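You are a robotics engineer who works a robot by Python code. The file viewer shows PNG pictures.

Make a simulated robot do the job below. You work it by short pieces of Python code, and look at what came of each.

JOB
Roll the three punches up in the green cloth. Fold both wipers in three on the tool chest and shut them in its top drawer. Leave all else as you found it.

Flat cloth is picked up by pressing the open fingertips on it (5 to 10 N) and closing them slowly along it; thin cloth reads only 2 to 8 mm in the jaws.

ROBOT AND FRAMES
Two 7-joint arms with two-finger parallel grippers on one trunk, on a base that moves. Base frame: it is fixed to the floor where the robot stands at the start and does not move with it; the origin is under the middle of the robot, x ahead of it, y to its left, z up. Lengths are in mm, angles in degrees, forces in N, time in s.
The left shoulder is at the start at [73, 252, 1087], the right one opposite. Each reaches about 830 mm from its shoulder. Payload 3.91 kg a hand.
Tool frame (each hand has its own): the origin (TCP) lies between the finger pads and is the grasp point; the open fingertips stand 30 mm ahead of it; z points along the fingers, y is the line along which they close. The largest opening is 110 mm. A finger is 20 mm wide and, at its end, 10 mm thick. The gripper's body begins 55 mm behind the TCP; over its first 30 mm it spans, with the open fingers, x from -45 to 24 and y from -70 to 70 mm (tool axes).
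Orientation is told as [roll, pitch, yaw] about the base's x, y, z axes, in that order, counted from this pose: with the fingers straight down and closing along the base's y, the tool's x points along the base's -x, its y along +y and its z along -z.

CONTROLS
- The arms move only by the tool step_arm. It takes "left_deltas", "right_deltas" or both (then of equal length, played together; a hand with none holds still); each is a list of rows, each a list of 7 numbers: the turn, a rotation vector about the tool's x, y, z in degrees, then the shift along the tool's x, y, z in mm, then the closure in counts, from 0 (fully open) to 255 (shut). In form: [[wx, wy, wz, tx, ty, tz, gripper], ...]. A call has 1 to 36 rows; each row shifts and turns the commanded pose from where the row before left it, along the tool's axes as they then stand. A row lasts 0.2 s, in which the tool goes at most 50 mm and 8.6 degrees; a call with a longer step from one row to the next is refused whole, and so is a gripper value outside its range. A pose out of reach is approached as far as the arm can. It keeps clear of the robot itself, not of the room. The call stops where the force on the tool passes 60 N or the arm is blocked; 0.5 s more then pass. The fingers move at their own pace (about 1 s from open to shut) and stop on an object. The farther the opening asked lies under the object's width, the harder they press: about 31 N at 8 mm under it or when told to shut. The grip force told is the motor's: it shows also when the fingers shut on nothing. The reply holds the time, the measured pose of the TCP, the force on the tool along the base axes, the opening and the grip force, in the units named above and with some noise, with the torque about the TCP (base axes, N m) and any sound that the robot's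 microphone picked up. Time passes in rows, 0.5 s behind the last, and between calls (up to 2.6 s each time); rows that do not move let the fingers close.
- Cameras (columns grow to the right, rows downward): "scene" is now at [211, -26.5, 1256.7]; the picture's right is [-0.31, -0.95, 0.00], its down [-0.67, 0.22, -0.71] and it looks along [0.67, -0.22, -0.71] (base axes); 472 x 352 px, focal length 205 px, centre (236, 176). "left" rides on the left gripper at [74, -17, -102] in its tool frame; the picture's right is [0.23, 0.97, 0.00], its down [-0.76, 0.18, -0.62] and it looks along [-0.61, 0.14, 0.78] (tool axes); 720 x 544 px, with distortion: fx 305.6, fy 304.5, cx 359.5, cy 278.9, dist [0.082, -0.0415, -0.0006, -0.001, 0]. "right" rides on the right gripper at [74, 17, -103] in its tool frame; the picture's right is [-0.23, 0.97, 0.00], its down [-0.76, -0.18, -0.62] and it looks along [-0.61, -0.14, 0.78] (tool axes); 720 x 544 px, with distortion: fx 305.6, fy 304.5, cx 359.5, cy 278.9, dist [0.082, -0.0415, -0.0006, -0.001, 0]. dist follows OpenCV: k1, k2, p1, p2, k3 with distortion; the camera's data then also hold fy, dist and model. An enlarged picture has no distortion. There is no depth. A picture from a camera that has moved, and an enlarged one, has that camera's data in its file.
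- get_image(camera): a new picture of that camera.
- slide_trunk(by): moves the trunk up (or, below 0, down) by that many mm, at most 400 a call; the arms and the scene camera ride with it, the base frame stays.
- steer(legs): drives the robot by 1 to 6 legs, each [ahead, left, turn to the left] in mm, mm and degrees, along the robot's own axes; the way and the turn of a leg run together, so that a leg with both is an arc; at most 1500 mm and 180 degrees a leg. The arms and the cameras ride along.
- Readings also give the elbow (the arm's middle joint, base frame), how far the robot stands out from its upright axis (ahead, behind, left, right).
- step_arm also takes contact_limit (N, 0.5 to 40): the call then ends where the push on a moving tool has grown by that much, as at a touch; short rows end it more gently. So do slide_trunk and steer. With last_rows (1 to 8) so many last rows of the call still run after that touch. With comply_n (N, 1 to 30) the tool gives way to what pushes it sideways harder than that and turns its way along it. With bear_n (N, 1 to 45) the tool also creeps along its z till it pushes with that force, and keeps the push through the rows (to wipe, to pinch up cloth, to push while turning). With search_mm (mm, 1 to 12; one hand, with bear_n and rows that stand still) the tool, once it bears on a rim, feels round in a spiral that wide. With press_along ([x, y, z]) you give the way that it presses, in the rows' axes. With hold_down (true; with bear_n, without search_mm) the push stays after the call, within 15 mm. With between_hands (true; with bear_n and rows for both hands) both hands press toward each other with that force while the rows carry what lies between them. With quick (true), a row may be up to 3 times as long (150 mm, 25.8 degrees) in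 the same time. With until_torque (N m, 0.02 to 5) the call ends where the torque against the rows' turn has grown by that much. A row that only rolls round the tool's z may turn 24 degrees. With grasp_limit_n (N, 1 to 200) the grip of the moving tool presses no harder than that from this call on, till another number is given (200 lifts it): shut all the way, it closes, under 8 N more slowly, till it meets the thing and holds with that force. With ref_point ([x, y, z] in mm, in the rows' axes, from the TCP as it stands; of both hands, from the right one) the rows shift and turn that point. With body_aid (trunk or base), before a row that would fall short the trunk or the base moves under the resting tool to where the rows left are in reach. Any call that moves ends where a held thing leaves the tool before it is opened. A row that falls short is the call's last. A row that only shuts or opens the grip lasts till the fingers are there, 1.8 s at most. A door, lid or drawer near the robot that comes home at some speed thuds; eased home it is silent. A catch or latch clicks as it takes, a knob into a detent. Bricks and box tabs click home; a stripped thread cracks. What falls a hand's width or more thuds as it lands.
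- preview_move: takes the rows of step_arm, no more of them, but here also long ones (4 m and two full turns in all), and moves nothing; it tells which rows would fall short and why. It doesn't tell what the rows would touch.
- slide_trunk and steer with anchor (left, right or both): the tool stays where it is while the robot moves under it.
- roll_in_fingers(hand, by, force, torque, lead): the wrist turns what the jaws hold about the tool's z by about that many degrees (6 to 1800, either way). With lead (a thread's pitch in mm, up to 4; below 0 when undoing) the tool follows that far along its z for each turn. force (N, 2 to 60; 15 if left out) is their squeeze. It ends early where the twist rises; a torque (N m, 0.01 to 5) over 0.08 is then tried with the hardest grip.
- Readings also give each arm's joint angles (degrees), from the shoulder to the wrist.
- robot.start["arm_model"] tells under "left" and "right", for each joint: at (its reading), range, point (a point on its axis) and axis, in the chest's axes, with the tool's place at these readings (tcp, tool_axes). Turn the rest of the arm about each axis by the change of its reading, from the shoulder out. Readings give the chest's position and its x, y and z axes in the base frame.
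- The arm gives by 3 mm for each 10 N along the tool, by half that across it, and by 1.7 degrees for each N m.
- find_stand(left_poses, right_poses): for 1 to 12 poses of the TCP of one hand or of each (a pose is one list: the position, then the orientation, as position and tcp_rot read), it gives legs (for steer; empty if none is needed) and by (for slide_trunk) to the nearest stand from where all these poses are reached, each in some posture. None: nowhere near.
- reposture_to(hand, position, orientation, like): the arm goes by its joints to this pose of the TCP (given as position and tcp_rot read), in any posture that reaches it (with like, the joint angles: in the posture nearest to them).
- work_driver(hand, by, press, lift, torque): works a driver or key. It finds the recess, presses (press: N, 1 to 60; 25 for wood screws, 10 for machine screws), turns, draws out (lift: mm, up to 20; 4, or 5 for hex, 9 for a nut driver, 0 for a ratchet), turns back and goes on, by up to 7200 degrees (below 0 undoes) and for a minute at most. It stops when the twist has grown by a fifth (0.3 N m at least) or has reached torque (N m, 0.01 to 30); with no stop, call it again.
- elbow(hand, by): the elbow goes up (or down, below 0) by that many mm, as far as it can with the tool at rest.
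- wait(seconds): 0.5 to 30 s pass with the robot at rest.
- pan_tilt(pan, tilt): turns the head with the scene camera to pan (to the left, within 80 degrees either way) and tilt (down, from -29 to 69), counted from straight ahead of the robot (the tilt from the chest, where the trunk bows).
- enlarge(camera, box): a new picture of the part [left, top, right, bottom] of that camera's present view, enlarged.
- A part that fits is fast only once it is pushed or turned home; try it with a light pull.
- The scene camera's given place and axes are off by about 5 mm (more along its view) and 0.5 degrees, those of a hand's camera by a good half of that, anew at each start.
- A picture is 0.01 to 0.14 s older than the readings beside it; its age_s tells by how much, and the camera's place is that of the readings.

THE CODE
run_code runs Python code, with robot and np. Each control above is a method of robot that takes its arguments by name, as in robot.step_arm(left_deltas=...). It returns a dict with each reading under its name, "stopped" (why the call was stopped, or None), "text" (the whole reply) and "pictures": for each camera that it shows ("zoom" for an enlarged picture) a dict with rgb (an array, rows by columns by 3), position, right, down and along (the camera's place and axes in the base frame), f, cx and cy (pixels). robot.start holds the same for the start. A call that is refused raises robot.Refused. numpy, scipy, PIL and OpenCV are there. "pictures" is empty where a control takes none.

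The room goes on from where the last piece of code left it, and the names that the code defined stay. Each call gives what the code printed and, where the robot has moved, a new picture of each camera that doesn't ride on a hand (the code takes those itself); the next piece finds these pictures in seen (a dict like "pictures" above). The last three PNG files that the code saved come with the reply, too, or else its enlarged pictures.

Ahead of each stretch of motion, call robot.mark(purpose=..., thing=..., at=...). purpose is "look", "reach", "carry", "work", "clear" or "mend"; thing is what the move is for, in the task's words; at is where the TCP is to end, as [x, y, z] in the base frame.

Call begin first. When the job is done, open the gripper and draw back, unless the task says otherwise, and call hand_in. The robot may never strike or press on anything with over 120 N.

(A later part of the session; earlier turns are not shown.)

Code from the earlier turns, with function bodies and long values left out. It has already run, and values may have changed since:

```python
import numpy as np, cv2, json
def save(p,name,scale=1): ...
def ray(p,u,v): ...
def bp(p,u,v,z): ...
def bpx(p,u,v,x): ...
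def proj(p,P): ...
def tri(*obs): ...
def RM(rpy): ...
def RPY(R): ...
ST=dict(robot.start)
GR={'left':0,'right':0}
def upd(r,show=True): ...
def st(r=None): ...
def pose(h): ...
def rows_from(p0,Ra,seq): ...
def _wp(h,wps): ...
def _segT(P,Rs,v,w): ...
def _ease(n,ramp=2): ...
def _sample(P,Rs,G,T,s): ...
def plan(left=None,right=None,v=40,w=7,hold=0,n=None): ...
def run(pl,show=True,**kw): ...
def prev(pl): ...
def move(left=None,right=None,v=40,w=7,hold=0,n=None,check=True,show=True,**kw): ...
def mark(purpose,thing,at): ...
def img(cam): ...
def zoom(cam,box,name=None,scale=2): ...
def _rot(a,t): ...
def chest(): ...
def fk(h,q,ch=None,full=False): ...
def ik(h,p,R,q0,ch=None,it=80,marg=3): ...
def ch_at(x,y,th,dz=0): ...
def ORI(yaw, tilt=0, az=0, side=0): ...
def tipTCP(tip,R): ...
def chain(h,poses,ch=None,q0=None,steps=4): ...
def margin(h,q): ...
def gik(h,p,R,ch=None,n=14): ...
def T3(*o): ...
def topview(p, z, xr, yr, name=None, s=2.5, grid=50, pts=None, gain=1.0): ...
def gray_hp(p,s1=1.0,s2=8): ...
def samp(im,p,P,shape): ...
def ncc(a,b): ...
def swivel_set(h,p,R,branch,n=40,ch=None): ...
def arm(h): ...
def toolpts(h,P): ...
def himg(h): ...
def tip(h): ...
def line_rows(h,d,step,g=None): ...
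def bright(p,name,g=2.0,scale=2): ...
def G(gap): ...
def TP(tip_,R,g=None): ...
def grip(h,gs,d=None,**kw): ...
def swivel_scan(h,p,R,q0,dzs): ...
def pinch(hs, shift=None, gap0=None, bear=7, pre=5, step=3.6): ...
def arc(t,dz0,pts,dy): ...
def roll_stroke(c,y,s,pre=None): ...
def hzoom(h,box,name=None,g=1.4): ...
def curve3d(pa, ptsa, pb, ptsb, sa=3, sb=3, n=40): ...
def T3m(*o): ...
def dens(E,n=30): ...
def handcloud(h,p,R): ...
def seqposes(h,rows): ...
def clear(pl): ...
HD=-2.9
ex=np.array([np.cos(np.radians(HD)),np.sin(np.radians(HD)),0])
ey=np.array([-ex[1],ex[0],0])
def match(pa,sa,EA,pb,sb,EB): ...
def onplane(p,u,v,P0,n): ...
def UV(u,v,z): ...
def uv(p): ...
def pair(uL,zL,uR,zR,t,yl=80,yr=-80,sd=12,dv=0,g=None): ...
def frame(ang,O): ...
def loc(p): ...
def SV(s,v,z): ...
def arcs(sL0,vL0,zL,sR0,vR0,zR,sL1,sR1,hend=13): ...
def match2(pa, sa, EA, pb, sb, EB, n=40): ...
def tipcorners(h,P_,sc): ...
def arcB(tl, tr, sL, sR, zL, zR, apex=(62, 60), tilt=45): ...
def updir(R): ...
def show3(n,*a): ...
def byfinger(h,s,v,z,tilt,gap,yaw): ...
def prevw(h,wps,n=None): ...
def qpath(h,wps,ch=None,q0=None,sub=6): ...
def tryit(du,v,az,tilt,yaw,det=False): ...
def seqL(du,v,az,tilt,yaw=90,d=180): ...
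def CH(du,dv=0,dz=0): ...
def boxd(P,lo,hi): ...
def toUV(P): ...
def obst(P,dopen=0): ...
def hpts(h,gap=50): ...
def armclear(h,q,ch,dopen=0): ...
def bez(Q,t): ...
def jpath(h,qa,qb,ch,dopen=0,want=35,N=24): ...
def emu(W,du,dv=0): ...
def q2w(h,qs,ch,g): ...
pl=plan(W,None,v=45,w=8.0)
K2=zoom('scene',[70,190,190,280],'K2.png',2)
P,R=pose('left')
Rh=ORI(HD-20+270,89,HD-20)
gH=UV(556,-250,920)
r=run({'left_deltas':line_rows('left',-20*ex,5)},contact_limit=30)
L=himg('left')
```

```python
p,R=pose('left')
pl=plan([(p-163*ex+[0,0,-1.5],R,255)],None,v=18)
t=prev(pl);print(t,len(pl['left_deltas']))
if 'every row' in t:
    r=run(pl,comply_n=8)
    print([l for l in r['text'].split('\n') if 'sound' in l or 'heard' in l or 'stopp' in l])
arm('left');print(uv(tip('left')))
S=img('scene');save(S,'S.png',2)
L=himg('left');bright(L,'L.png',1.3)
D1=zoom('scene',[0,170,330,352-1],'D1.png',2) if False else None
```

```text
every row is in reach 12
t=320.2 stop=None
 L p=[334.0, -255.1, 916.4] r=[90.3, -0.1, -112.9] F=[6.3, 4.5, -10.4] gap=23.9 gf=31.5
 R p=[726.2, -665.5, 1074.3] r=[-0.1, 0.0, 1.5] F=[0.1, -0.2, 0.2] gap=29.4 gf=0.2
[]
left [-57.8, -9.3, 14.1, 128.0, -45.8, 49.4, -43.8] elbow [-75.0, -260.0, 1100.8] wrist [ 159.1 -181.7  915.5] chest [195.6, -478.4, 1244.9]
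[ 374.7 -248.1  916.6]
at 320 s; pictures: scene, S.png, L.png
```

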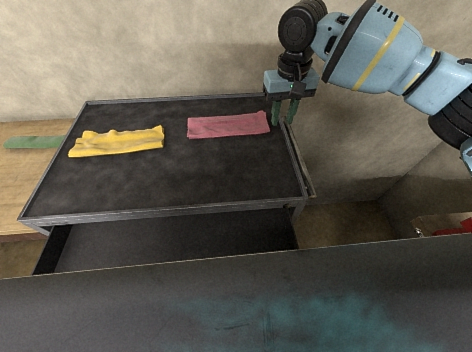

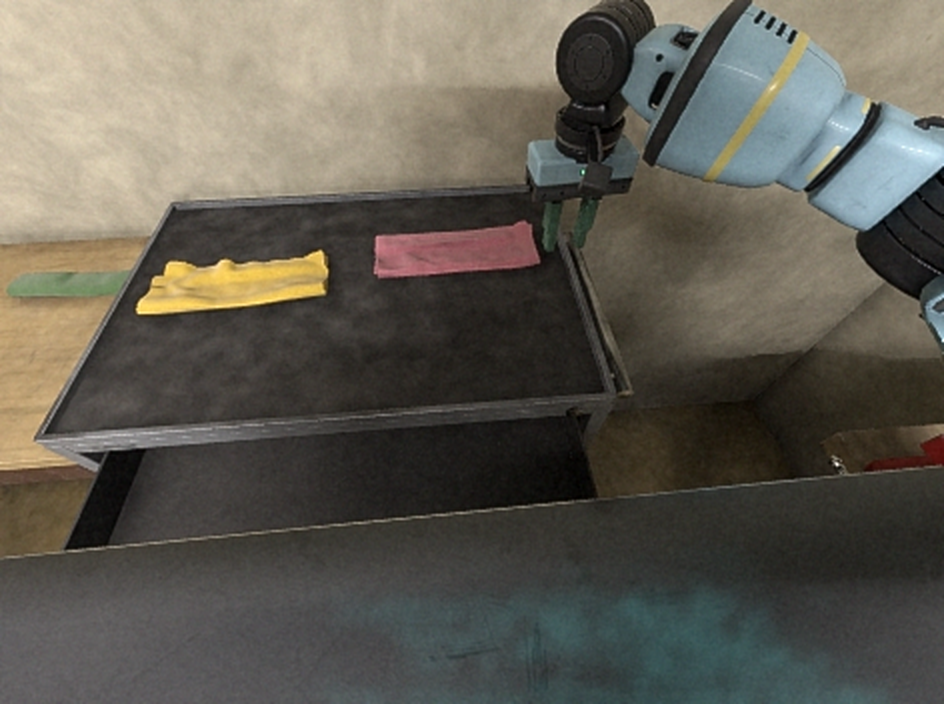

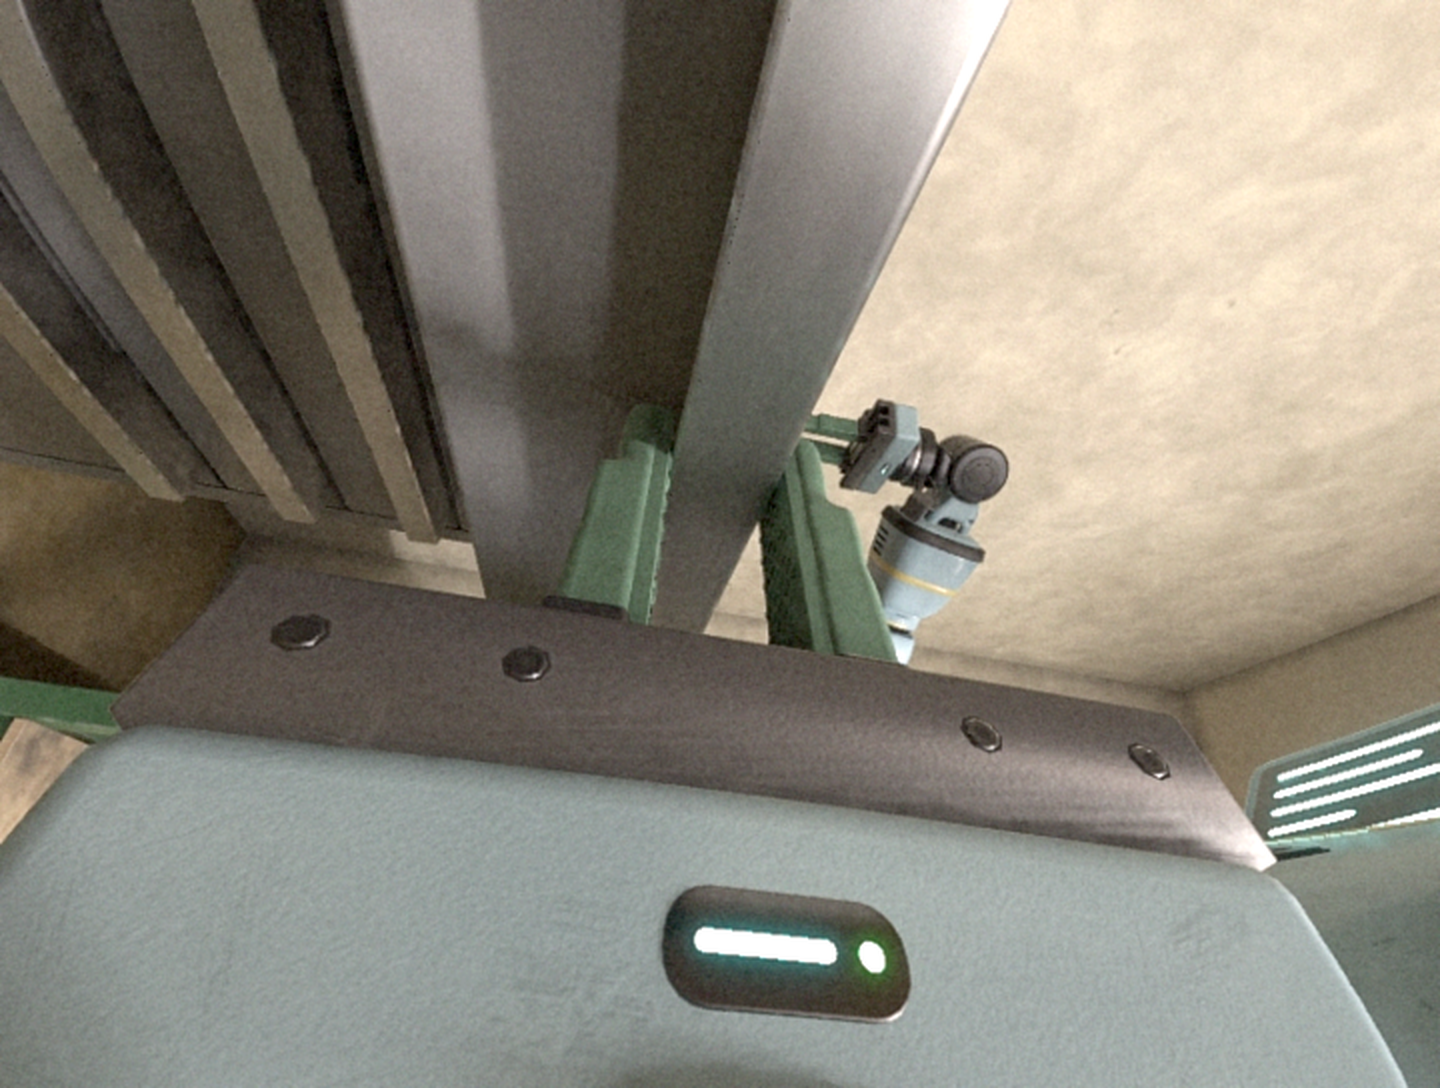

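```python
ch=chest();DO=181
p,R=pose('left');t0=tip('left');fh=R[:,2]
AS=-1.0
W0=[TP(t0-1*fh,R,G(42)),TP(t0-30*ex+22*ey+[0,0,4],R,G(44))]
q=qpath('left',W0,q0=[-45,30,-5,128,-75,10,-5])
RLh=ORI(AS,9,AS);hovL=UV(849,-404,1005)
qb,e=ik('left',tipTCP(hovL,RLh),RLh,[110,10,-105,45,-85,75,-135],ch);print(qb.round(),e)
def bodyd(P):
    cp,cR=ch;Q=(P-cp)@cR
    return boxd(Q,[-130,-165,-330],[125,165,60])
def armclear(h,q,ch,dopen=0):
    p,R,pts,_=fk(h,q,ch,True)
    fa=np.array([pts[3]+(pts[5]-pts[3])*f for f in(0,.33,.66,1)]);H=hpts(h,44)@R.T+p
    return min(obst(H,dopen).min(),obst(fa,dopen).min()-65,bodyd(H).min()+15,bodyd(fa).min()-40)
print(armclear('left',q,ch,DO))
qs=jpath('left',q,qb,ch,dopen=DO,want=35,N=28)
for q_ in qs[::2]:
    p,R,pts,_=fk('left',q_,ch,True);print(np.round(q_).astype(int).tolist(),uv(p+30*R[:,2]).round(),'elb',uv(pts[3]).round(),round(armclear('left',q_,ch,DO)))
W=W0+q2w('left',qs[2::2],ch,G(40))
pl=plan(W,None,v=45,w=8.0);print(len(pl['left_deltas']),prev(pl));clear(pl)
print([int(obst(hpts('left',44)@R.T+p,DO).min()) for p,R in seqposes('left',pl['left_deltas'])])
```

```text
[-59, -4, 11, 128, -40, 46, -49] 0.0 elb [ -67. -236. 1106.] wr [ 167. -172.  915.]
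   [-63, -3, 15, 126, -35, 51, -51] 0.1 elb [ -76. -228. 1128.] wr [ 138. -151.  919.]
[ 106.    5. -103.   49.  -86.   77. -134.] 0.03226824745541532
5.728886254728764
[-63, -3, 15, 126, -35, 51, -51] [ 345. -226.  920.] elb [ -76. -228. 1128.] 6
[-70, 20, -8, 105, -34, 45, -47] [ 133. -319.  787.] elb [ -70. -108. 1169.] 55
[-68, 35, -28, 92, -35, 41, -44] [ -47. -332.  778.] elb [ -32.  -35. 1165.] 95
[-57, 44, -43, 87, -36, 39, -44] [-104. -314.  772.] elb [   9.    2. 1132.] 131
[-41, 48, -55, 87, -38, 39, -45] [ -54. -326.  742.] elb [  55.   14. 1081.] 131
[-19, 47, -65, 92, -40, 40, -47] [  73. -380.  727.] elb [ 118.    8. 1023.] 119
[5, 42, -72, 99, -43, 43, -51] [ 226. -455.  775.] elb [211. -13. 976.] 29
[30, 35, -78, 107, -47, 46, -57] [ 333. -520.  886.] elb [331. -47. 968.] -97
[55, 27, -82, 114, -51, 50, -64] [ 363. -554. 1000.] elb [ 451.  -90. 1016.] 3
[78, 18, -85, 119, -55, 55, -73] [ 352. -562. 1063.] elb [ 536. -139. 1109.] 36
[97, 10, -88, 120, -60, 60, -83] [ 359. -563. 1078.] elb [ 570. -185. 1213.] 29
[112, 4, -90, 115, -66, 65, -94] [ 409. -577. 1081.] elb [ 568. -223. 1294.] 23
[119, 0, -93, 103, -72, 70, -106] [ 510. -600. 1091.] elb [ 558. -244. 1333.] 80
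[117, 0, -97, 81, -79, 74, -119] [ 671. -582. 1091.] elb [ 561. -244. 1323.] 110
[106, 5, -103, 49, -86, 77, -134] [ 849. -404. 1005.] elb [ 572. -216. 1254.] 28
61 left hand would fall short: row 3, 4, 5, 6, 7, 8, 9, 10, 11, 12, 13, 14, 15, 16, 17, 18, 19, 20, 21, 22, 23, 24, 25, 26, 27, 28, 29, 30, 31 (row 3: the arm would meet the robot's body; short by 86.0 mm and 14.0 degrees; another posture of the arm reaches the last pose; with body_aid the robot looks for a place from which the rows are in reach)
clear [501, 525, 546, 566, 589, 615, 644, 675, 702, 731, 761, 787, 809, 834, 834, 812, 786, 754, 720, 686, 650, 612, 576, 535, 492, 449, 408, 368, 335, 304, 270, 239, 213, 194, 183, 181, 186, 170, 158, 150, 142, 138, 138, 142, 148, 151, 150, 146, 124, 89, 57, 22, 1, 1, 1, 1, 1, 5, 42, 67, 80]
span [556, 584, 607, 626, 647, 671, 699, 730, 765, 806, 849, 887, 919, 951, 955, 932, 902, 866, 826, 787, 745, 701, 659, 621, 586, 551, 517, 488, 466, 449, 434, 421, 411, 406, 405, 406, 408, 411, 412, 412, 412, 411, 409, 407, 400, 387, 369, 346, 305, 258, 217, 174, 135, 105, 88, 90, 113, 150, 195, 228, 245]
[-23, -1, 31, 56, 84, 113, 144, 179, 219, 265, 302, 332, 356, 373, 366, 334, 303, 269, 232, 194, 155, 115, 80, 53, 20, -8, -35, -46, -43, -44, -47, -36, -31, -4, 20, 46, 71, 91, 100, 109, 116, 118, 120, 121, 123, 124, 126, 131, 133, 114, 108, 108, 109, 109, 106, 97, 85, 68, 49, 35, 28]
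at 320 s; pictures: scene
```

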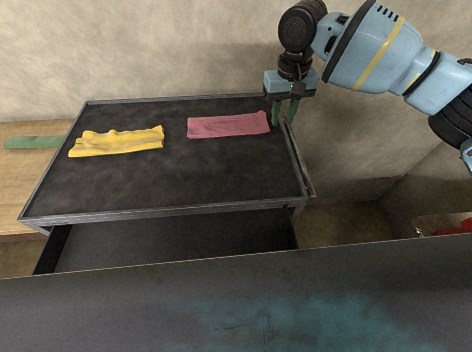

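```python
p,R=pose('left');t0=tip('left')
def ret(vo,z2,az2,yaws,show=False):
    W=[TP(t0-1*R[:,2],R,G(42)),
       TP(t0-31*ex+45*ey+[0,0,3],ORI(HD-24+270,89,HD-24),G(44)),
       TP(UV(338,vo-50,985),ORI(HD-34+yaws[0],86,HD-34),G(44)),
       TP(UV(420,vo,z2),ORI(HD+az2+yaws[1],72,HD+az2),G(42)),
       TP(UV(560,vo-40,z2+15),ORI(HD+az2+yaws[2],45,HD+az2),G(40)),
       TP(UV(730,-260,1050),ORI(HD+yaws[3],20,HD-25),G(40)),
       TP(hovL,RLh,G(40))]
    pl=plan(W,None,v=46,w=8.3)
    cl=[int(obst(hpts('left',44)@R_.T+p_,DO).min()) for p_,R_ in seqposes('left',pl['left_deltas'])]
    print(vo,z2,az2,yaws,len(pl['left_deltas']),min(cl[4:]),prev(pl)[:230])
    if show: print(cl);qpath('left',W)
    return pl,W
for vo in (-60,-110):
  for az2 in (-25,-45):
    for yaws in [(255,215,150,50),(265,240,175,65)]:
        ret(vo,1035,az2,yaws)
pl,W=ret(-60,1035,-35,(255,215,150,50),True)
```

```text
-60 1035 -25 (255, 215, 150, 50) 38 10 every row is in reach
-60 1035 -25 (265, 240, 175, 65) 38 13 every row is in reach
-60 1035 -45 (255, 215, 150, 50) 36 11 every row is in reach
-60 1035 -45 (265, 240, 175, 65) 37 12 every row is in reach
-110 1035 -25 (255, 215, 150, 50) 35 22 left hand would fall short: row 9, 10, 11, 12, 13, 14, 15, 16 (row 9: joint 4 at its end (1 is at the shoulder); short by 12.0 mm and 4.0 degrees; another posture of the arm reaches the last pose; with body_aid the robot looks for
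-110 1035 -25 (265, 240, 175, 65) 38 25 left hand would fall short: row 4, 5, 6, 7, 8, 9, 10, 11, 12 (row 4: joint 4 at its end (1 is at the shoulder); short by 27.0 mm and 7.0 degrees; another posture of the arm reaches the last pose; with body_aid the robot looks for 
-110 1035 -45 (255, 215, 150, 50) 34 21 every row is in reach
-110 1035 -45 (265, 240, 175, 65) 37 24 every row is in reach
-60 1035 -35 (255, 215, 150, 50) 37 10 every row is in reach
[-23, -7, 7, 7, 10, 25, 32, 44, 54, 53, 65, 77, 84, 90, 93, 84, 78, 75, 77, 70, 61, 56, 55, 55, 56, 57, 59, 61, 61, 62, 60, 56, 50, 43, 36, 31, 28]
   [-60, 0, 9, 128, -34, 43, -55] 0.0 elb [ -69. -212. 1110.] wr [ 167. -172.  915.]
   [-63, 3, 19, 126, -33, 52, -48] 0.0 elb [ -75. -192. 1127.] wr [ 143. -114.  923.]
   [-53, 0, 52, 127, -45, 74, -26] 0.0 elb [ -56. -196. 1083.] wr [ 156.   13. 1000.]
   [-35, 12, 67, 134, -64, 77, -28] 0.0 elb [  13. -118. 1014.] wr [ 249.   60. 1103.]
   [-20, 54, 44, 138, -97, 72, -42] 0.0 elb [ 162.   66. 1078.] wr [ 433.  -11. 1206.]
   [-41, 141, 44, 108, -80, 46, -70] 0.0 elb [ 470.  -24. 1386.] wr [ 662. -228. 1257.]
   [-63, 144, 67, 96, -90, 49, -118] 129.0 elb [ 517.  -42. 1302.] wr [ 709. -272. 1228.]
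at 320 s; pictures: scene
```

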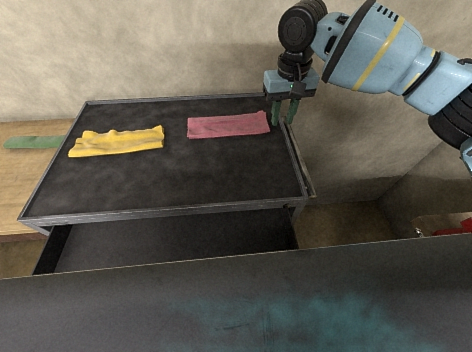

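```python
pl,W=ret(-110,1035,-45,(255,215,150,50))
RRh=ORI(AS,9,AS);hovR=UV(853,-588,1001)
def carry(vL,vR,uL,uR,ud=475):
    A=[];B=[]
    for X,v,u,dz in((A,vL,uL,0),(B,vR,uR,-4)):
        X+=[TP(UV(u,v,966+dz),ORI(AS,9,AS),255),TP(UV(u-30,v,1015+dz),ORI(AS,8,AS),255),TP(UV(600,v,1020+dz),ORI(HD,2,HD),255),TP(UV(ud+15,v,1000+dz),ORI(HD,0,HD),255),TP(UV(ud,v,940+dz),ORI(HD,0,HD),255),TP(UV(ud,v,855+dz),ORI(HD,0,HD),255)]
    return A,B
A,B=carry(-415,-575,849,853)
print(prev(plan(W+A,None,v=49,w=8.4))[:400])
print(prev(plan(None,[TP(hovR,RRh,G(40))]+B,v=49,w=8.4))[:400])
```

```text
-110 1035 -45 (255, 215, 150, 50) 34 21 every row is in reach
every row is in reach
every row is in reach
at 320 s; pictures: scene
```

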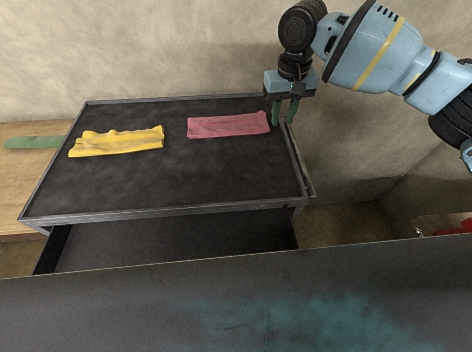

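```python
pr=plan(None,[TP(hovR,RRh,G(40))],v=14)['right_deltas']
lr=[[0,0,0,0,0,-0.15,float(G(42))]]*2+[r_[:6]+[min(r_[6],float(G(40)))] for r_ in pl['left_deltas']]
rr=[[0,0,0,0,0,0,float(GR['right'])]]*(len(lr)-len(pr))+pr
PL={'left_deltas':lr,'right_deltas':rr};print(len(lr),prev(PL));clear(PL)
mark('clear','top drawer',W[2][0])
r=run({k:v_[:16] for k,v_ in PL.items()})
arm('left');print(uv(tip('left')))
L=himg('left');bright(L,'L.png',1.6)
```

```text
36 left hand would fall short: row 32, 33, 34, 35, 36 (row 32: joint 1, 2 at its end (1 is at the shoulder); short by 23.0 mm and 5.0 degrees; another posture of the arm reaches the last pose; with body_aid the robot looks for a place from which the rows are in reach)
clear [500, 501, 501, 527, 554, 558, 562, 565, 564, 561, 556, 549, 540, 530, 519, 507, 495, 482, 469, 456, 442, 422, 393, 363, 333, 303, 274, 246, 222, 202, 172, 140, 108, 76, 55, 44]
span [555, 555, 557, 584, 615, 625, 634, 638, 638, 635, 630, 623, 615, 605, 595, 584, 572, 559, 545, 532, 518, 503, 486, 467, 446, 426, 404, 382, 358, 332, 305, 277, 247, 216, 195, 184]
t=324.5 stop=None
 L p=[451.8, -122.5, 1061.1] r=[18.0, 59.5, 148.1] F=[0.5, 1.5, -0.7] gap=41.9 gf=0.0
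 R p=[725.6, -666.0, 1074.2] r=[-0.1, -0.1, 1.5] F=[0.3, 0.0, 0.1] gap=29.4 gf=0.1
left [-35.5, 35.4, 56.4, 138.8, -71.0, 69.8, -39.9] elbow [57.9, -7.0, 1056.0] wrist [ 350.5    9.4 1153.4] chest [194.7, -479.2, 1245.6]
[ 474.4 -119.5 1046.6]
at 325 s; pictures: scene, L.png
```

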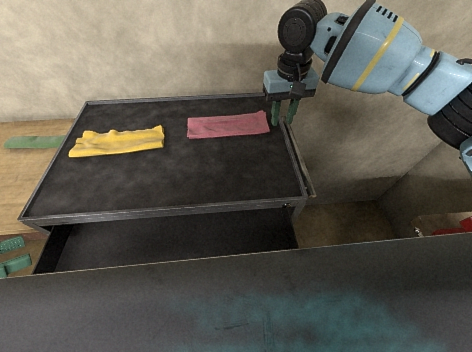

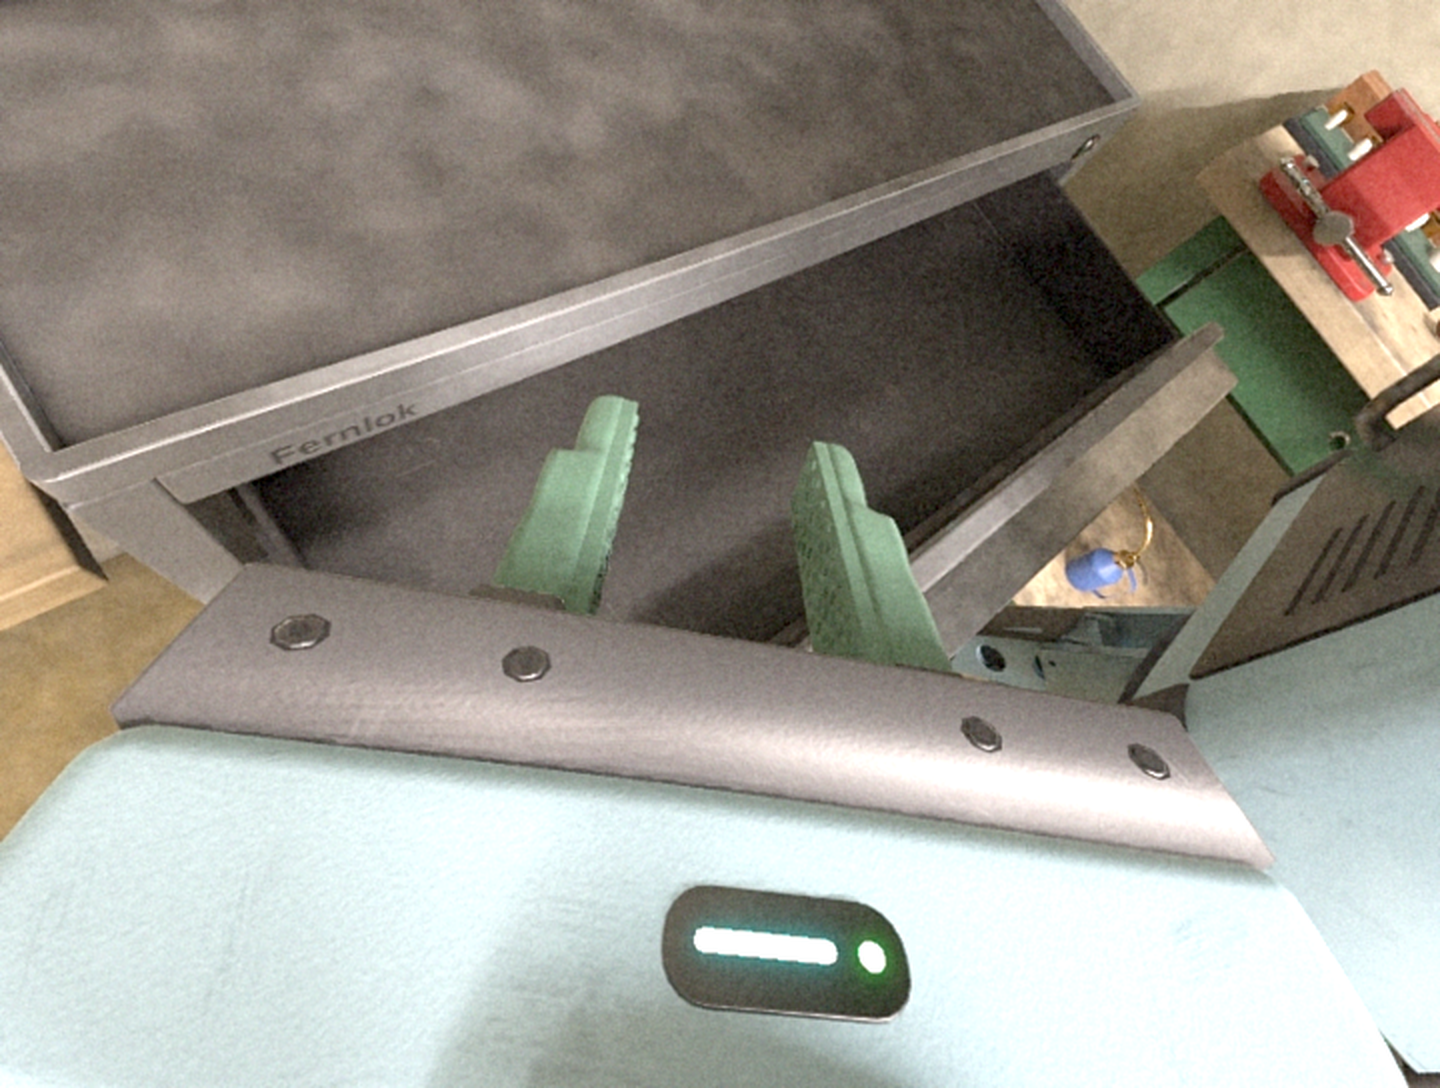

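```python
ch=chest();q0=ST['left_joint angles']
qs=[np.array(q0)+(qb-np.array(q0))*t for t in np.linspace(0,1,13)]
for q_ in qs:
    p,R,pts,_=fk('left',q_,ch,True);print(np.round(q_).astype(int).tolist(),uv(p+30*R[:,2]).round(),'elb',uv(pts[3]).round(),'wr',uv(pts[5]).round(),round(armclear('left',q_,ch,DO)))
def test(W,name):
    pl=plan(W,None,v=46,w=8.3)
    cl=min(int(obst(hpts('left',44)@R_.T+p_,DO).min()) for p_,R_ in seqposes('left',pl['left_deltas']))
    print(name,len(pl['left_deltas']),cl,prev(pl)[:200],'|',prev(plan(W+A,None,v=49,w=8.4))[:150]);return pl
V={}
V['a']=[TP(UV(600,-230,1035),ORI(HD+110,45,HD-35),G(40)),TP(UV(740,-330,1030),ORI(HD+50,25,HD-20),G(40)),TP(hovL,RLh,G(40))]
V['b']=[TP(UV(640,-200,1030),ORI(HD+130,55,HD-25),G(40)),TP(UV(780,-330,1030),ORI(HD+70,35,HD-10),G(40)),TP(hovL,RLh,G(40))]
V['c']=[TP(UV(560,-330,1035),ORI(HD+100,45,HD-55),G(40)),TP(UV(700,-400,1030),ORI(HD+45,20,HD-30),G(40)),TP(hovL,RLh,G(40))]
V['d']=[TP(UV(660,-260,1040),ORI(HD+140,65,HD-30),G(40)),TP(UV(800,-380,1035),ORI(HD+80,42,HD-20),G(40)),TP(hovL,RLh,G(40))]
for k in V: test(V[k],k)
```

```text
[-36, 35, 56, 139, -71, 70, -40] [ 474. -120. 1047.] elb [  58.   -4. 1056.] wr [ 350.   27. 1153.] 94
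[-24, 33, 43, 131, -72, 70, -48] [ 511. -137. 1024.] elb [  98.  -19. 1011.] wr [ 388.   28. 1102.] 48
[-12, 30, 30, 124, -73, 71, -56] [ 552. -174. 1004.] elb [147. -36. 975.] wr [ 441.    8. 1057.] 12
[0, 28, 17, 116, -75, 72, -63] [ 592. -229.  992.] elb [203. -54. 951.] wr [ 502.  -31. 1025.] -19
[12, 25, 3, 109, -76, 72, -71] [ 625. -297.  988.] elb [264. -73. 941.] wr [ 565.  -87. 1010.] -37
[23, 23, -10, 102, -77, 73, -79] [ 646. -370.  989.] elb [326. -93. 944.] wr [ 621. -153. 1012.] -36
[35, 20, -23, 94, -78, 73, -87] [ 656. -440.  989.] elb [ 386. -113.  961.] wr [ 667. -223. 1027.] -40
[47, 18, -36, 87, -80, 74, -95] [ 659. -496.  983.] elb [ 441. -133.  990.] wr [ 701. -290. 1048.] -36
[59, 15, -50, 79, -81, 74, -102] [ 664. -531.  968.] elb [ 488. -152. 1030.] wr [ 724. -346. 1072.] -35
[70, 12, -63, 72, -82, 75, -110] [ 682. -539.  950.] elb [ 526. -170. 1079.] wr [ 744. -388. 1097.] -49
[82, 10, -76, 64, -83, 76, -118] [ 720. -519.  939.] elb [ 553. -188. 1135.] wr [ 765. -412. 1126.] -54
[94, 7, -89, 57, -85, 76, -126] [ 779. -472.  954.] elb [ 568. -203. 1194.] wr [ 789. -417. 1166.] -31
[106, 5, -103, 49, -86, 77, -134] [ 849. -405. 1008.] elb [ 571. -217. 1256.] wr [ 814. -406. 1225.] 31
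a 22 28 left hand would fall short: row 3, 4, 5 (row 3: joint 4 at its end (1 is at the shoulder); short by 12.0 mm and 3.0 degrees; another posture of the arm reaches the last pose; with body_aid the robot l | left hand would fall short: row 3, 4, 5, 6 (row 3: joint 4 at its end (1 is at the shoulder); short by 10.0 mm and 2.0 degrees; another posture of the
b 24 28 every row is in reach | every row is in reach
c 23 28 left hand would fall short: row 2, 3, 4, 5, 6 (row 2: joint 4 at its end (1 is at the shoulder); short by 9.0 mm and 1.0 degrees; another posture of the arm reaches the last pose; with body_aid the ro | left hand would fall short: row 2, 3, 4, 5, 6, 32, 33 (row 2: joint 4 at its end (1 is at the shoulder); short by 10.0 mm and 1.0 degrees; another pos
d 27 28 every row is in reach | every row is in reach
at 325 s; pictures: scene
```

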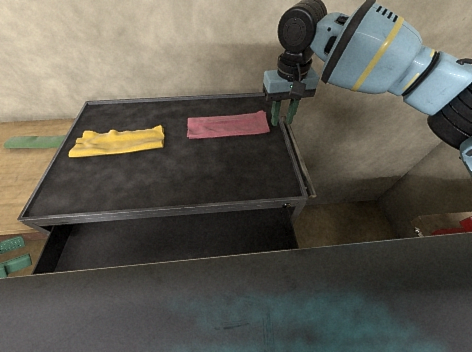

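```python
def simq(h,pl,q0=None,ch=None,dopen=0,every=2,it=12):
    q=np.array(q0 if q0 is not None else ST[h+'_joint angles'],float);ch=ch or chest();out=[]
    for i,(p,R) in enumerate(seqposes(h,pl[h+'_deltas'])):
        q,e=ik(h,p,R,q,ch,it=it);pts=fk(h,q,ch,True)[2]
        fa=np.array([pts[3]+(pts[5]-pts[3])*f for f in(0,.33,.66,1)])
        out.append(obst(fa,dopen).min()-65)
        if i%every==every-1: print('  ',i,np.round(q).astype(int).tolist(),round(e),'elb',uv(pts[3]).round(),'wr',uv(pts[5]).round(),round(out[-1]))
    return q
for k in 'bd':
    print(k);simq('left',plan(V[k],None,v=46,w=8.3),dopen=DO)
```

```text
b
   1 [-28, 41, 46, 141, -85, 64, -33] 1 elb [ 100.   16. 1045.] wr [ 387.   -8. 1155.] 128
   3 [-10, 55, 19, 141, -116, 55, -14] 4 elb [ 195.   63. 1063.] wr [ 454.  -78. 1156.] 111
   5 [19, 57, -11, 138, -136, 63, -6] 0 elb [ 287.   60. 1061.] wr [ 500. -140. 1162.] 94
   7 [41, 52, -31, 131, -136, 72, -17] 0 elb [ 365.   37. 1065.] wr [ 551. -182. 1178.] 73
   9 [58, 46, -46, 123, -136, 78, -27] 0 elb [ 428.   10. 1087.] wr [ 594. -227. 1192.] 88
   11 [73, 41, -60, 114, -134, 81, -36] 0 elb [ 477.  -16. 1122.] wr [ 630. -271. 1204.] 109
   13 [85, 36, -73, 106, -130, 80, -45] 0 elb [ 512.  -43. 1164.] wr [ 660. -310. 1211.] 132
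   15 [92, 31, -80, 95, -119, 76, -63] 0 elb [ 533.  -68. 1196.] wr [ 700. -327. 1220.] 158
   17 [97, 25, -86, 84, -110, 74, -82] 0 elb [ 550. -102. 1218.] wr [ 738. -347. 1225.] 178
   19 [100, 18, -90, 71, -102, 75, -102] 0 elb [ 563. -143. 1231.] wr [ 773. -369. 1226.] 186
   21 [102, 10, -93, 57, -96, 79, -123] 0 elb [ 570. -190. 1237.] wr [ 802. -393. 1224.] 164
   23 [102, 5, -94, 49, -94, 80, -134] 0 elb [ 572. -215. 1238.] wr [ 814. -405. 1222.] 151
d
   1 [-28, 39, 46, 141, -82, 64, -33] 4 elb [  95.    7. 1038.] wr [ 383.   -8. 1148.] 123
   3 [-11, 48, 20, 141, -109, 51, -15] 10 elb [ 179.   38. 1033.] wr [ 446.  -77. 1138.] 93
   5 [9, 42, -4, 140, -138, 57, 0] 0 elb [255.   5. 992.] wr [ 481. -150. 1134.] 41
   7 [27, 39, -19, 133, -143, 65, -6] 0 elb [332. -14. 994.] wr [ 531. -193. 1147.] -3
   9 [44, 38, -33, 125, -144, 70, -14] 0 elb [ 402.  -27. 1021.] wr [ 578. -235. 1165.] 20
   11 [59, 35, -47, 116, -142, 73, -21] 0 elb [ 458.  -41. 1062.] wr [ 618. -277. 1181.] 61
   13 [73, 33, -61, 108, -139, 74, -29] 0 elb [ 500.  -57. 1109.] wr [ 649. -313. 1194.] 86
   15 [83, 31, -72, 100, -131, 72, -40] 0 elb [ 524.  -69. 1154.] wr [ 678. -332. 1204.] 119
   17 [91, 28, -79, 91, -119, 69, -58] 0 elb [ 540.  -85. 1187.] wr [ 713. -339. 1214.] 149
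   19 [96, 23, -84, 81, -109, 69, -78] 0 elb [ 553. -111. 1210.] wr [ 747. -351. 1222.] 170
   21 [99, 18, -87, 70, -101, 72, -98] 0 elb [ 563. -144. 1225.] wr [ 777. -367. 1226.] 185
   23 [101, 11, -91, 59, -96, 76, -116] 0 elb [ 570. -180. 1234.] wr [ 800. -385. 1226.] 166
   25 [102, 6, -94, 50, -94, 80, -131] 0 elb [ 572. -210. 1238.] wr [ 813. -402. 1223.] 153
at 325 s; pictures: none, as the robot has not moved
```

```python
Wb=[TP(UV(640,-200,1048),ORI(HD+125,50,HD-25),G(40)),TP(UV(780,-330,1040),ORI(HD+66,32,HD-10),G(40)),TP(hovL,RLh,G(40))]
pl=test(Wb,'b2')
lr=pl['left_deltas'];rr=[[0,0,0,0,0,0,float(GR['right'])]]*(len(lr)-len(pr))+pr
PL={'left_deltas':lr,'right_deltas':rr};t=prev(PL);print(t);clear(PL)
if 'every row' in t:
    mark('reach','pink wiper',tipTCP(hovL,RLh))
    r=run({k:v_[:6] for k,v_ in PL.items()});arm('left');print(uv(ST['left_elbow']))
    simq('left',{'left_deltas':lr[6:]},dopen=DO)
```

```text
b2 23 28 every row is in reach | every row is in reach
every row is in reach
clear [492, 466, 430, 399, 372, 336, 303, 273, 244, 215, 188, 164, 144, 130, 119, 110, 103, 96, 81, 67, 55, 48, 45]
span [570, 544, 509, 479, 452, 429, 406, 384, 364, 346, 330, 316, 304, 292, 277, 261, 246, 231, 218, 205, 194, 188, 185]
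t=326.8 stop=None
 L p=[624.5, -235.1, 1067.4] r=[-32.3, 37.5, 105.9] F=[0.8, 1.4, -0.8] gap=38.7 gf=0.1
 R p=[725.7, -666.4, 1074.5] r=[-0.1, -0.1, 1.5] F=[-0.1, -0.3, 0.3] gap=29.4 gf=0.1
left [31.4, 64.6, -20.0, 138.7, -129.2, 66.2, -4.2] elbow [317.1, 64.0, 1106.0] wrist [ 499.9 -169.  1194.5] chest [195.7, -479.5, 1244.5]
[ 313.5   80.  1106. ]
   1 [52, 55, -38, 130, -130, 77, -18] 0 elb [ 390.   44. 1096.] wr [ 562. -187. 1207.] 105
   3 [68, 47, -52, 121, -129, 81, -29] 0 elb [ 448.   12. 1117.] wr [ 607. -233. 1216.] 118
   5 [81, 41, -66, 111, -127, 82, -40] 0 elb [ 493.  -19. 1151.] wr [ 644. -279. 1223.] 127
   7 [91, 35, -77, 102, -123, 80, -52] 0 elb [ 523.  -50. 1188.] wr [ 677. -315. 1228.] 153
   9 [97, 29, -83, 91, -113, 77, -71] 0 elb [ 542.  -81. 1214.] wr [ 717. -334. 1232.] 176
   11 [100, 22, -88, 78, -104, 76, -91] 0 elb [ 558. -120. 1230.] wr [ 755. -357. 1232.] 190
   13 [102, 14, -91, 64, -98, 78, -112] 0 elb [ 569. -165. 1237.] wr [ 789. -381. 1228.] 177
   15 [102, 7, -94, 51, -94, 80, -130] 0 elb [ 572. -207. 1237.] wr [ 812. -401. 1222.] 154
at 327 s; pictures: scene
```

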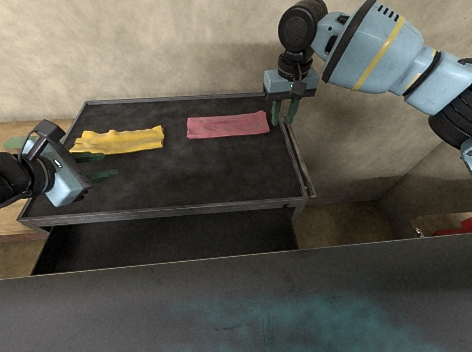

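```python
r=run({k:v_[6:] for k,v_ in PL.items()});arm('left');arm('right')
print(uv(tip('left')),uv(tip('right')))
L8=hzoom('left',[180,40,600,357],'L8.png',1.2)
R8=hzoom('right',[120,40,540,357],'R8.png',1.2)
```

```text
t=330.9 stop=None
 L p=[822.0, -446.1, 1033.7] r=[0.1, -8.8, -1.0] F=[-0.1, 0.4, -0.1] gap=38.7 gf=0.2
 R p=[817.2, -630.7, 1031.0] r=[-0.1, -9.2, -1.1] F=[0.0, -0.2, 0.2] gap=38.5 gf=0.1
left [92.8, 4.1, -71.4, 49.3, -115.2, 90.7, -136.2] elbow [557.1, -249.2, 1194.0] wrist [ 793.2 -445.9 1221.9] chest [195.5, -479.2, 1244.5]
right [95.5, 13.8, -79.8, 56.0, 73.7, -86.4, 39.7] elbow [529.0, -797.9, 1205.9] wrist [ 787.2 -629.8 1218.3] chest [195.5, -479.2, 1244.5]
[ 848.1 -403.7 1004.1] [ 852.9 -588.4 1001.4]
at 331 s; pictures: scene, L8.png, R8.png
```

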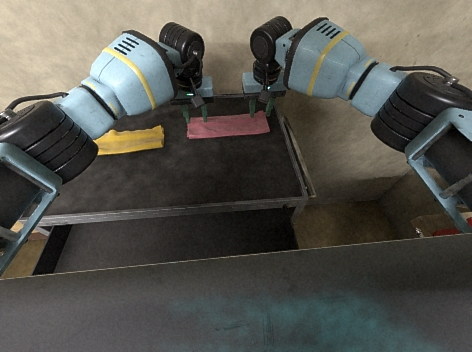

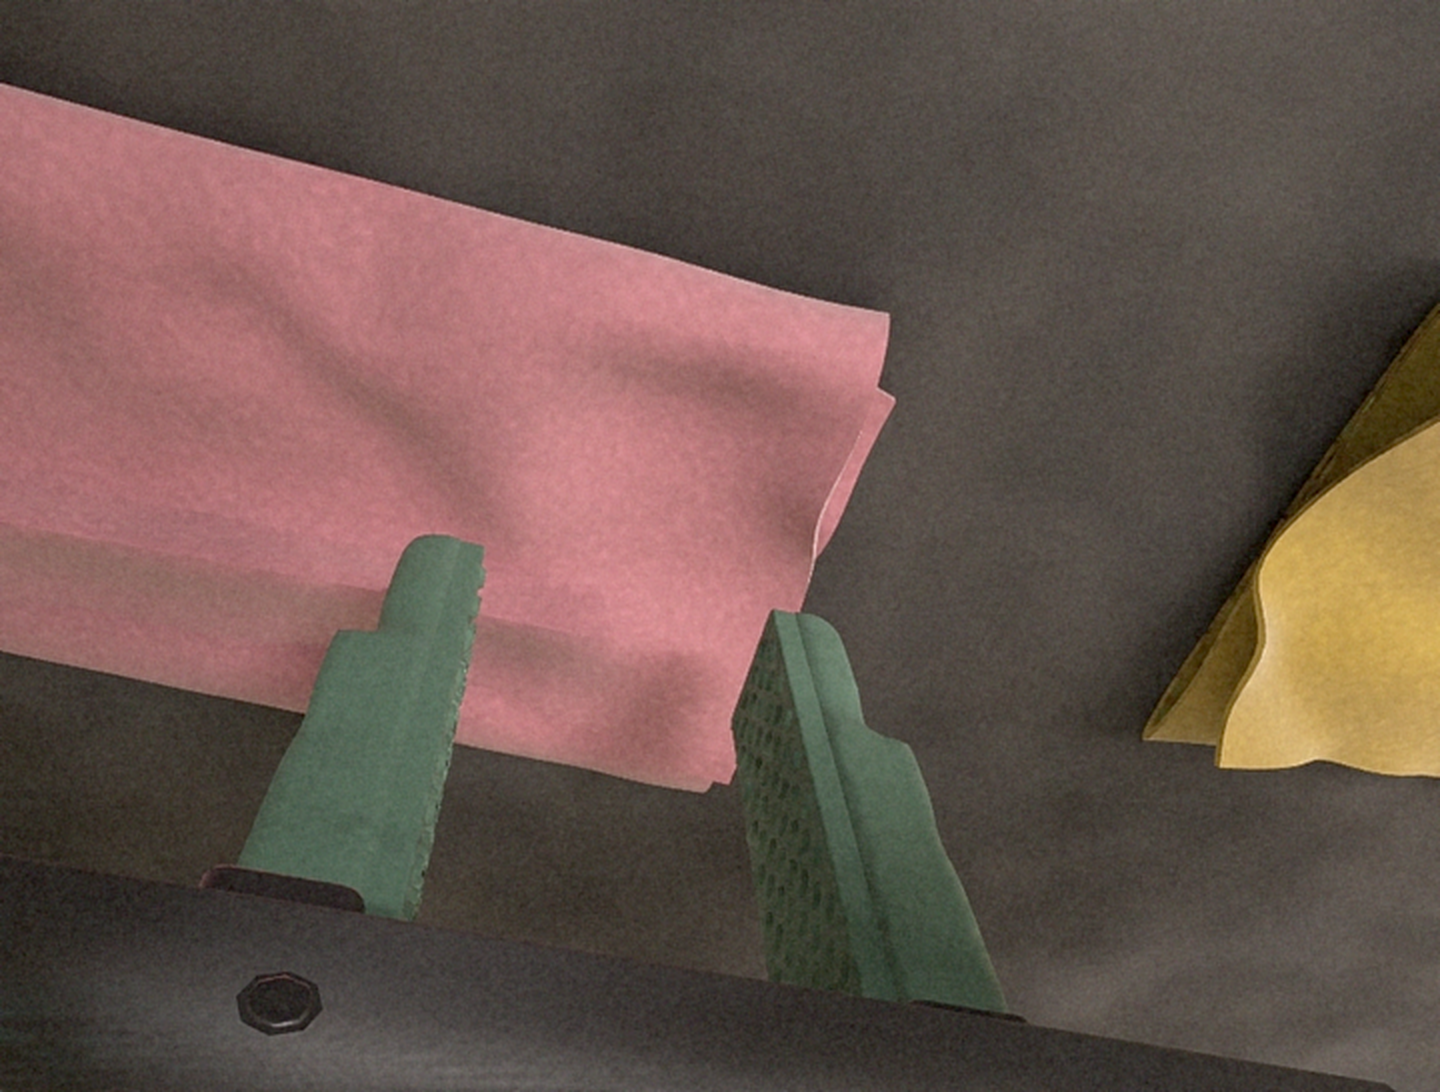

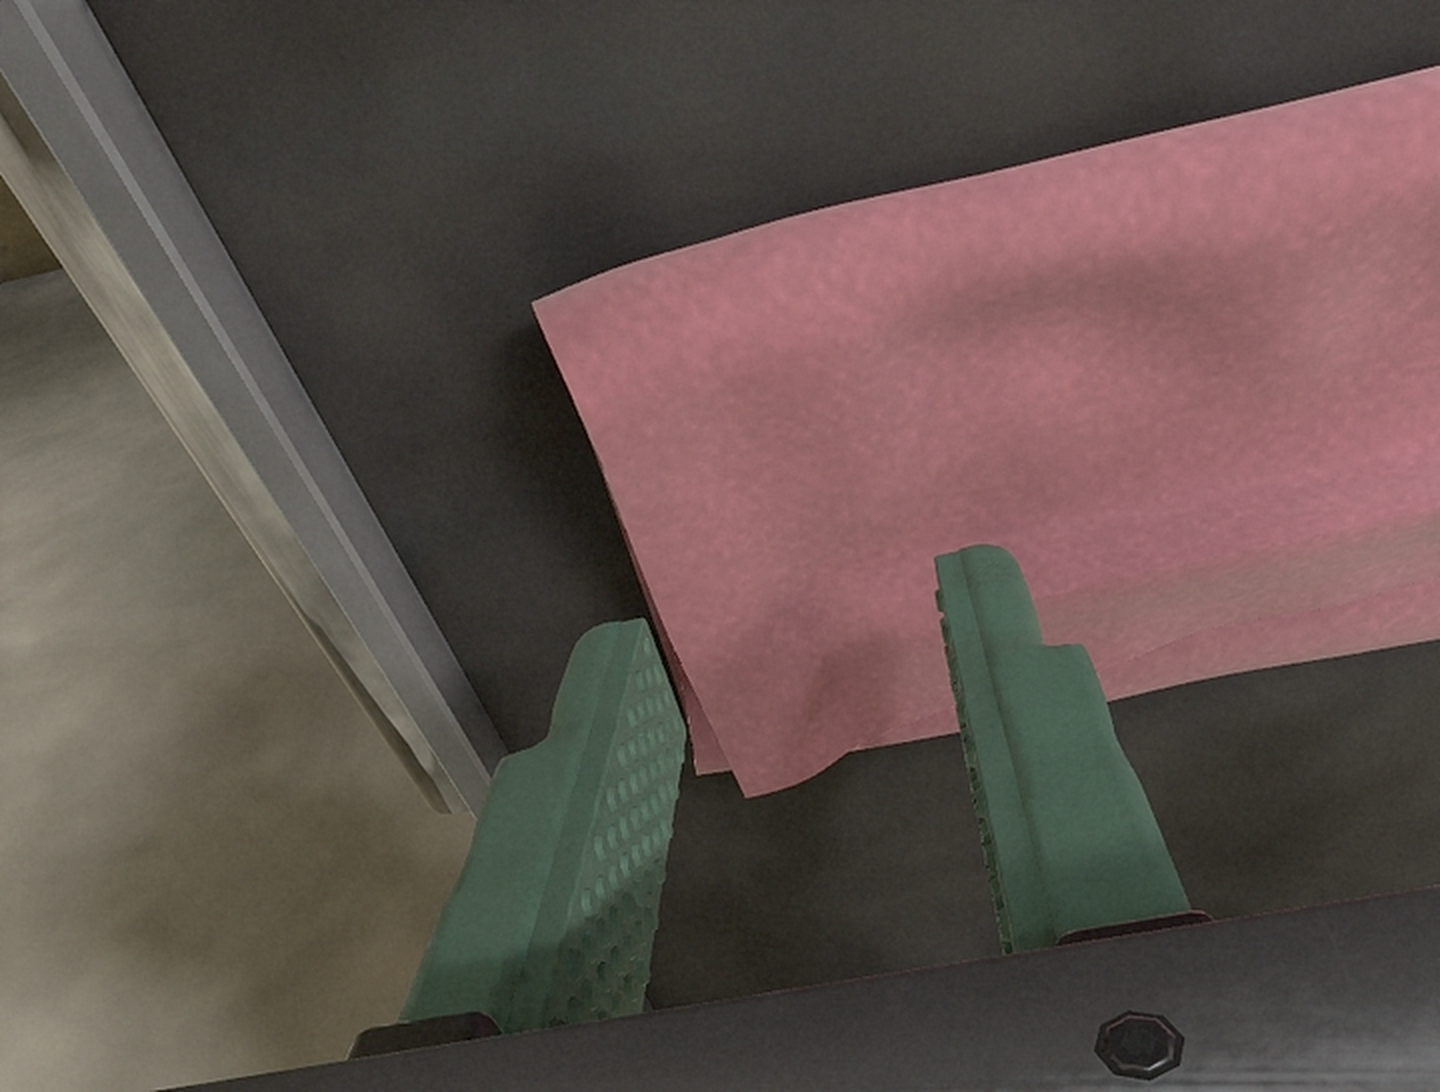

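```python
for n,(u,v),z in [('near',(888,314),972),('inner',(895,399),969),('mid',(805,600),971),('far',(730,783),971),('near2',(400,190),972),('far2',(300,710),974)]:
    print('L',n,uv(bp(L8,u/2,v/2,z)))
for n,(u,v),z in [('near',(532,303),970),('mid',(630,540),970),('far',(696,774),972),('near2',(1000,172),968),('far2',(1200,680),972)]:
    print('R',n,uv(bp(R8,u/2,v/2,z)))
for t_ in (2,4,6):
    print(t_,prev(plan([TP(UV(851,-405,966),ORI(AS,t_,AS)),TP(UV(851,-422,964),ORI(AS,t_,AS))],[TP(UV(853,-586,962),ORI(AS,t_,AS)),TP(UV(853,-570,960),ORI(AS,t_,AS))],v=12))[:150])
```

```text
L near [ 807.5 -376.8  972. ]
L inner [ 819.5 -369.6  969. ]
L mid [ 855.3 -369.3  971. ]
L far [ 900.9 -366.8  971. ]
L near2 [ 810.1 -443.4  972. ]
L far2 [ 903.  -451.2  974. ]
R near [ 811.9 -617.2  970. ]
R mid [ 850.  -615.5  970. ]
R far [ 901.7 -618.5  972. ]
R near2 [ 809.5 -553.6  968. ]
R far2 [ 899.1 -522.9  972. ]
2 every row is in reach
4 every row is in reach
6 every row is in reach
at 331 s; pictures: scene
```

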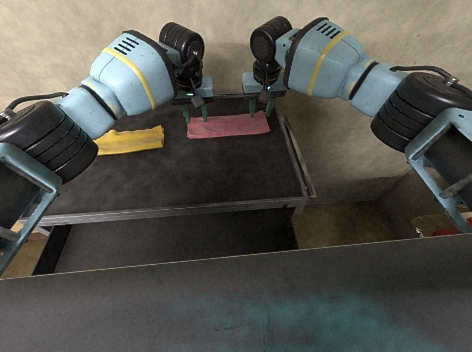

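```python
Rv=ORI(HD,3,HD)
tL=UV(854,-400,971);tR=UV(854,-584,967)
Lw=[TP(tL,Rv,G(40))];Rw=[TP(tR,Rv,G(40))]
print(prev(plan(Lw+[TP(tL-15*ey-[0,0,5],Rv)],Rw+[TP(tR+15*ey-[0,0,5],Rv)],v=12)))
mark('reach','pink wiper',Lw[-1][0])
move(Lw,Rw,v=12)
pinch(['left','right'],shift={'left':-15*ey,'right':15*ey},pre=4,bear=8,step=3.0)
print(uv(tip('left')),uv(tip('right')))
L8=hzoom('left',[220,60,560,317],'L8.png',1.2)
R8=hzoom('right',[160,60,500,317],'R8.png',1.2)
Z=zoom('scene',[175,85,285,167],'Z.png',2)
```

```text
every row is in reach
t=332.5 stop=None
 L p=[830.9, -443.1, 1001.0] r=[0.1, -3.2, -2.9] F=[-0.1, 0.3, 0.3] gap=38.7 gf=0.0
 R p=[821.5, -625.8, 996.8] r=[0.1, -2.8, -3.0] F=[-0.1, -0.2, 0.1] gap=38.5 gf=0.1
t=336.2 stop=None
 L p=[830.4, -456.6, 998.0] r=[0.5, -3.4, -2.8] F=[-0.4, 2.3, 8.0] gap=5.2 gf=20.8
 R p=[822.6, -611.5, 992.2] r=[0.0, -2.9, -2.9] F=[-0.4, -2.1, 7.8] gap=2.1 gf=8.9
[ 854.2 -413.7  968.1] [ 854.  -569.1  962.2]
at 336 s; pictures: scene, L8.png, R8.png, Z.png
```

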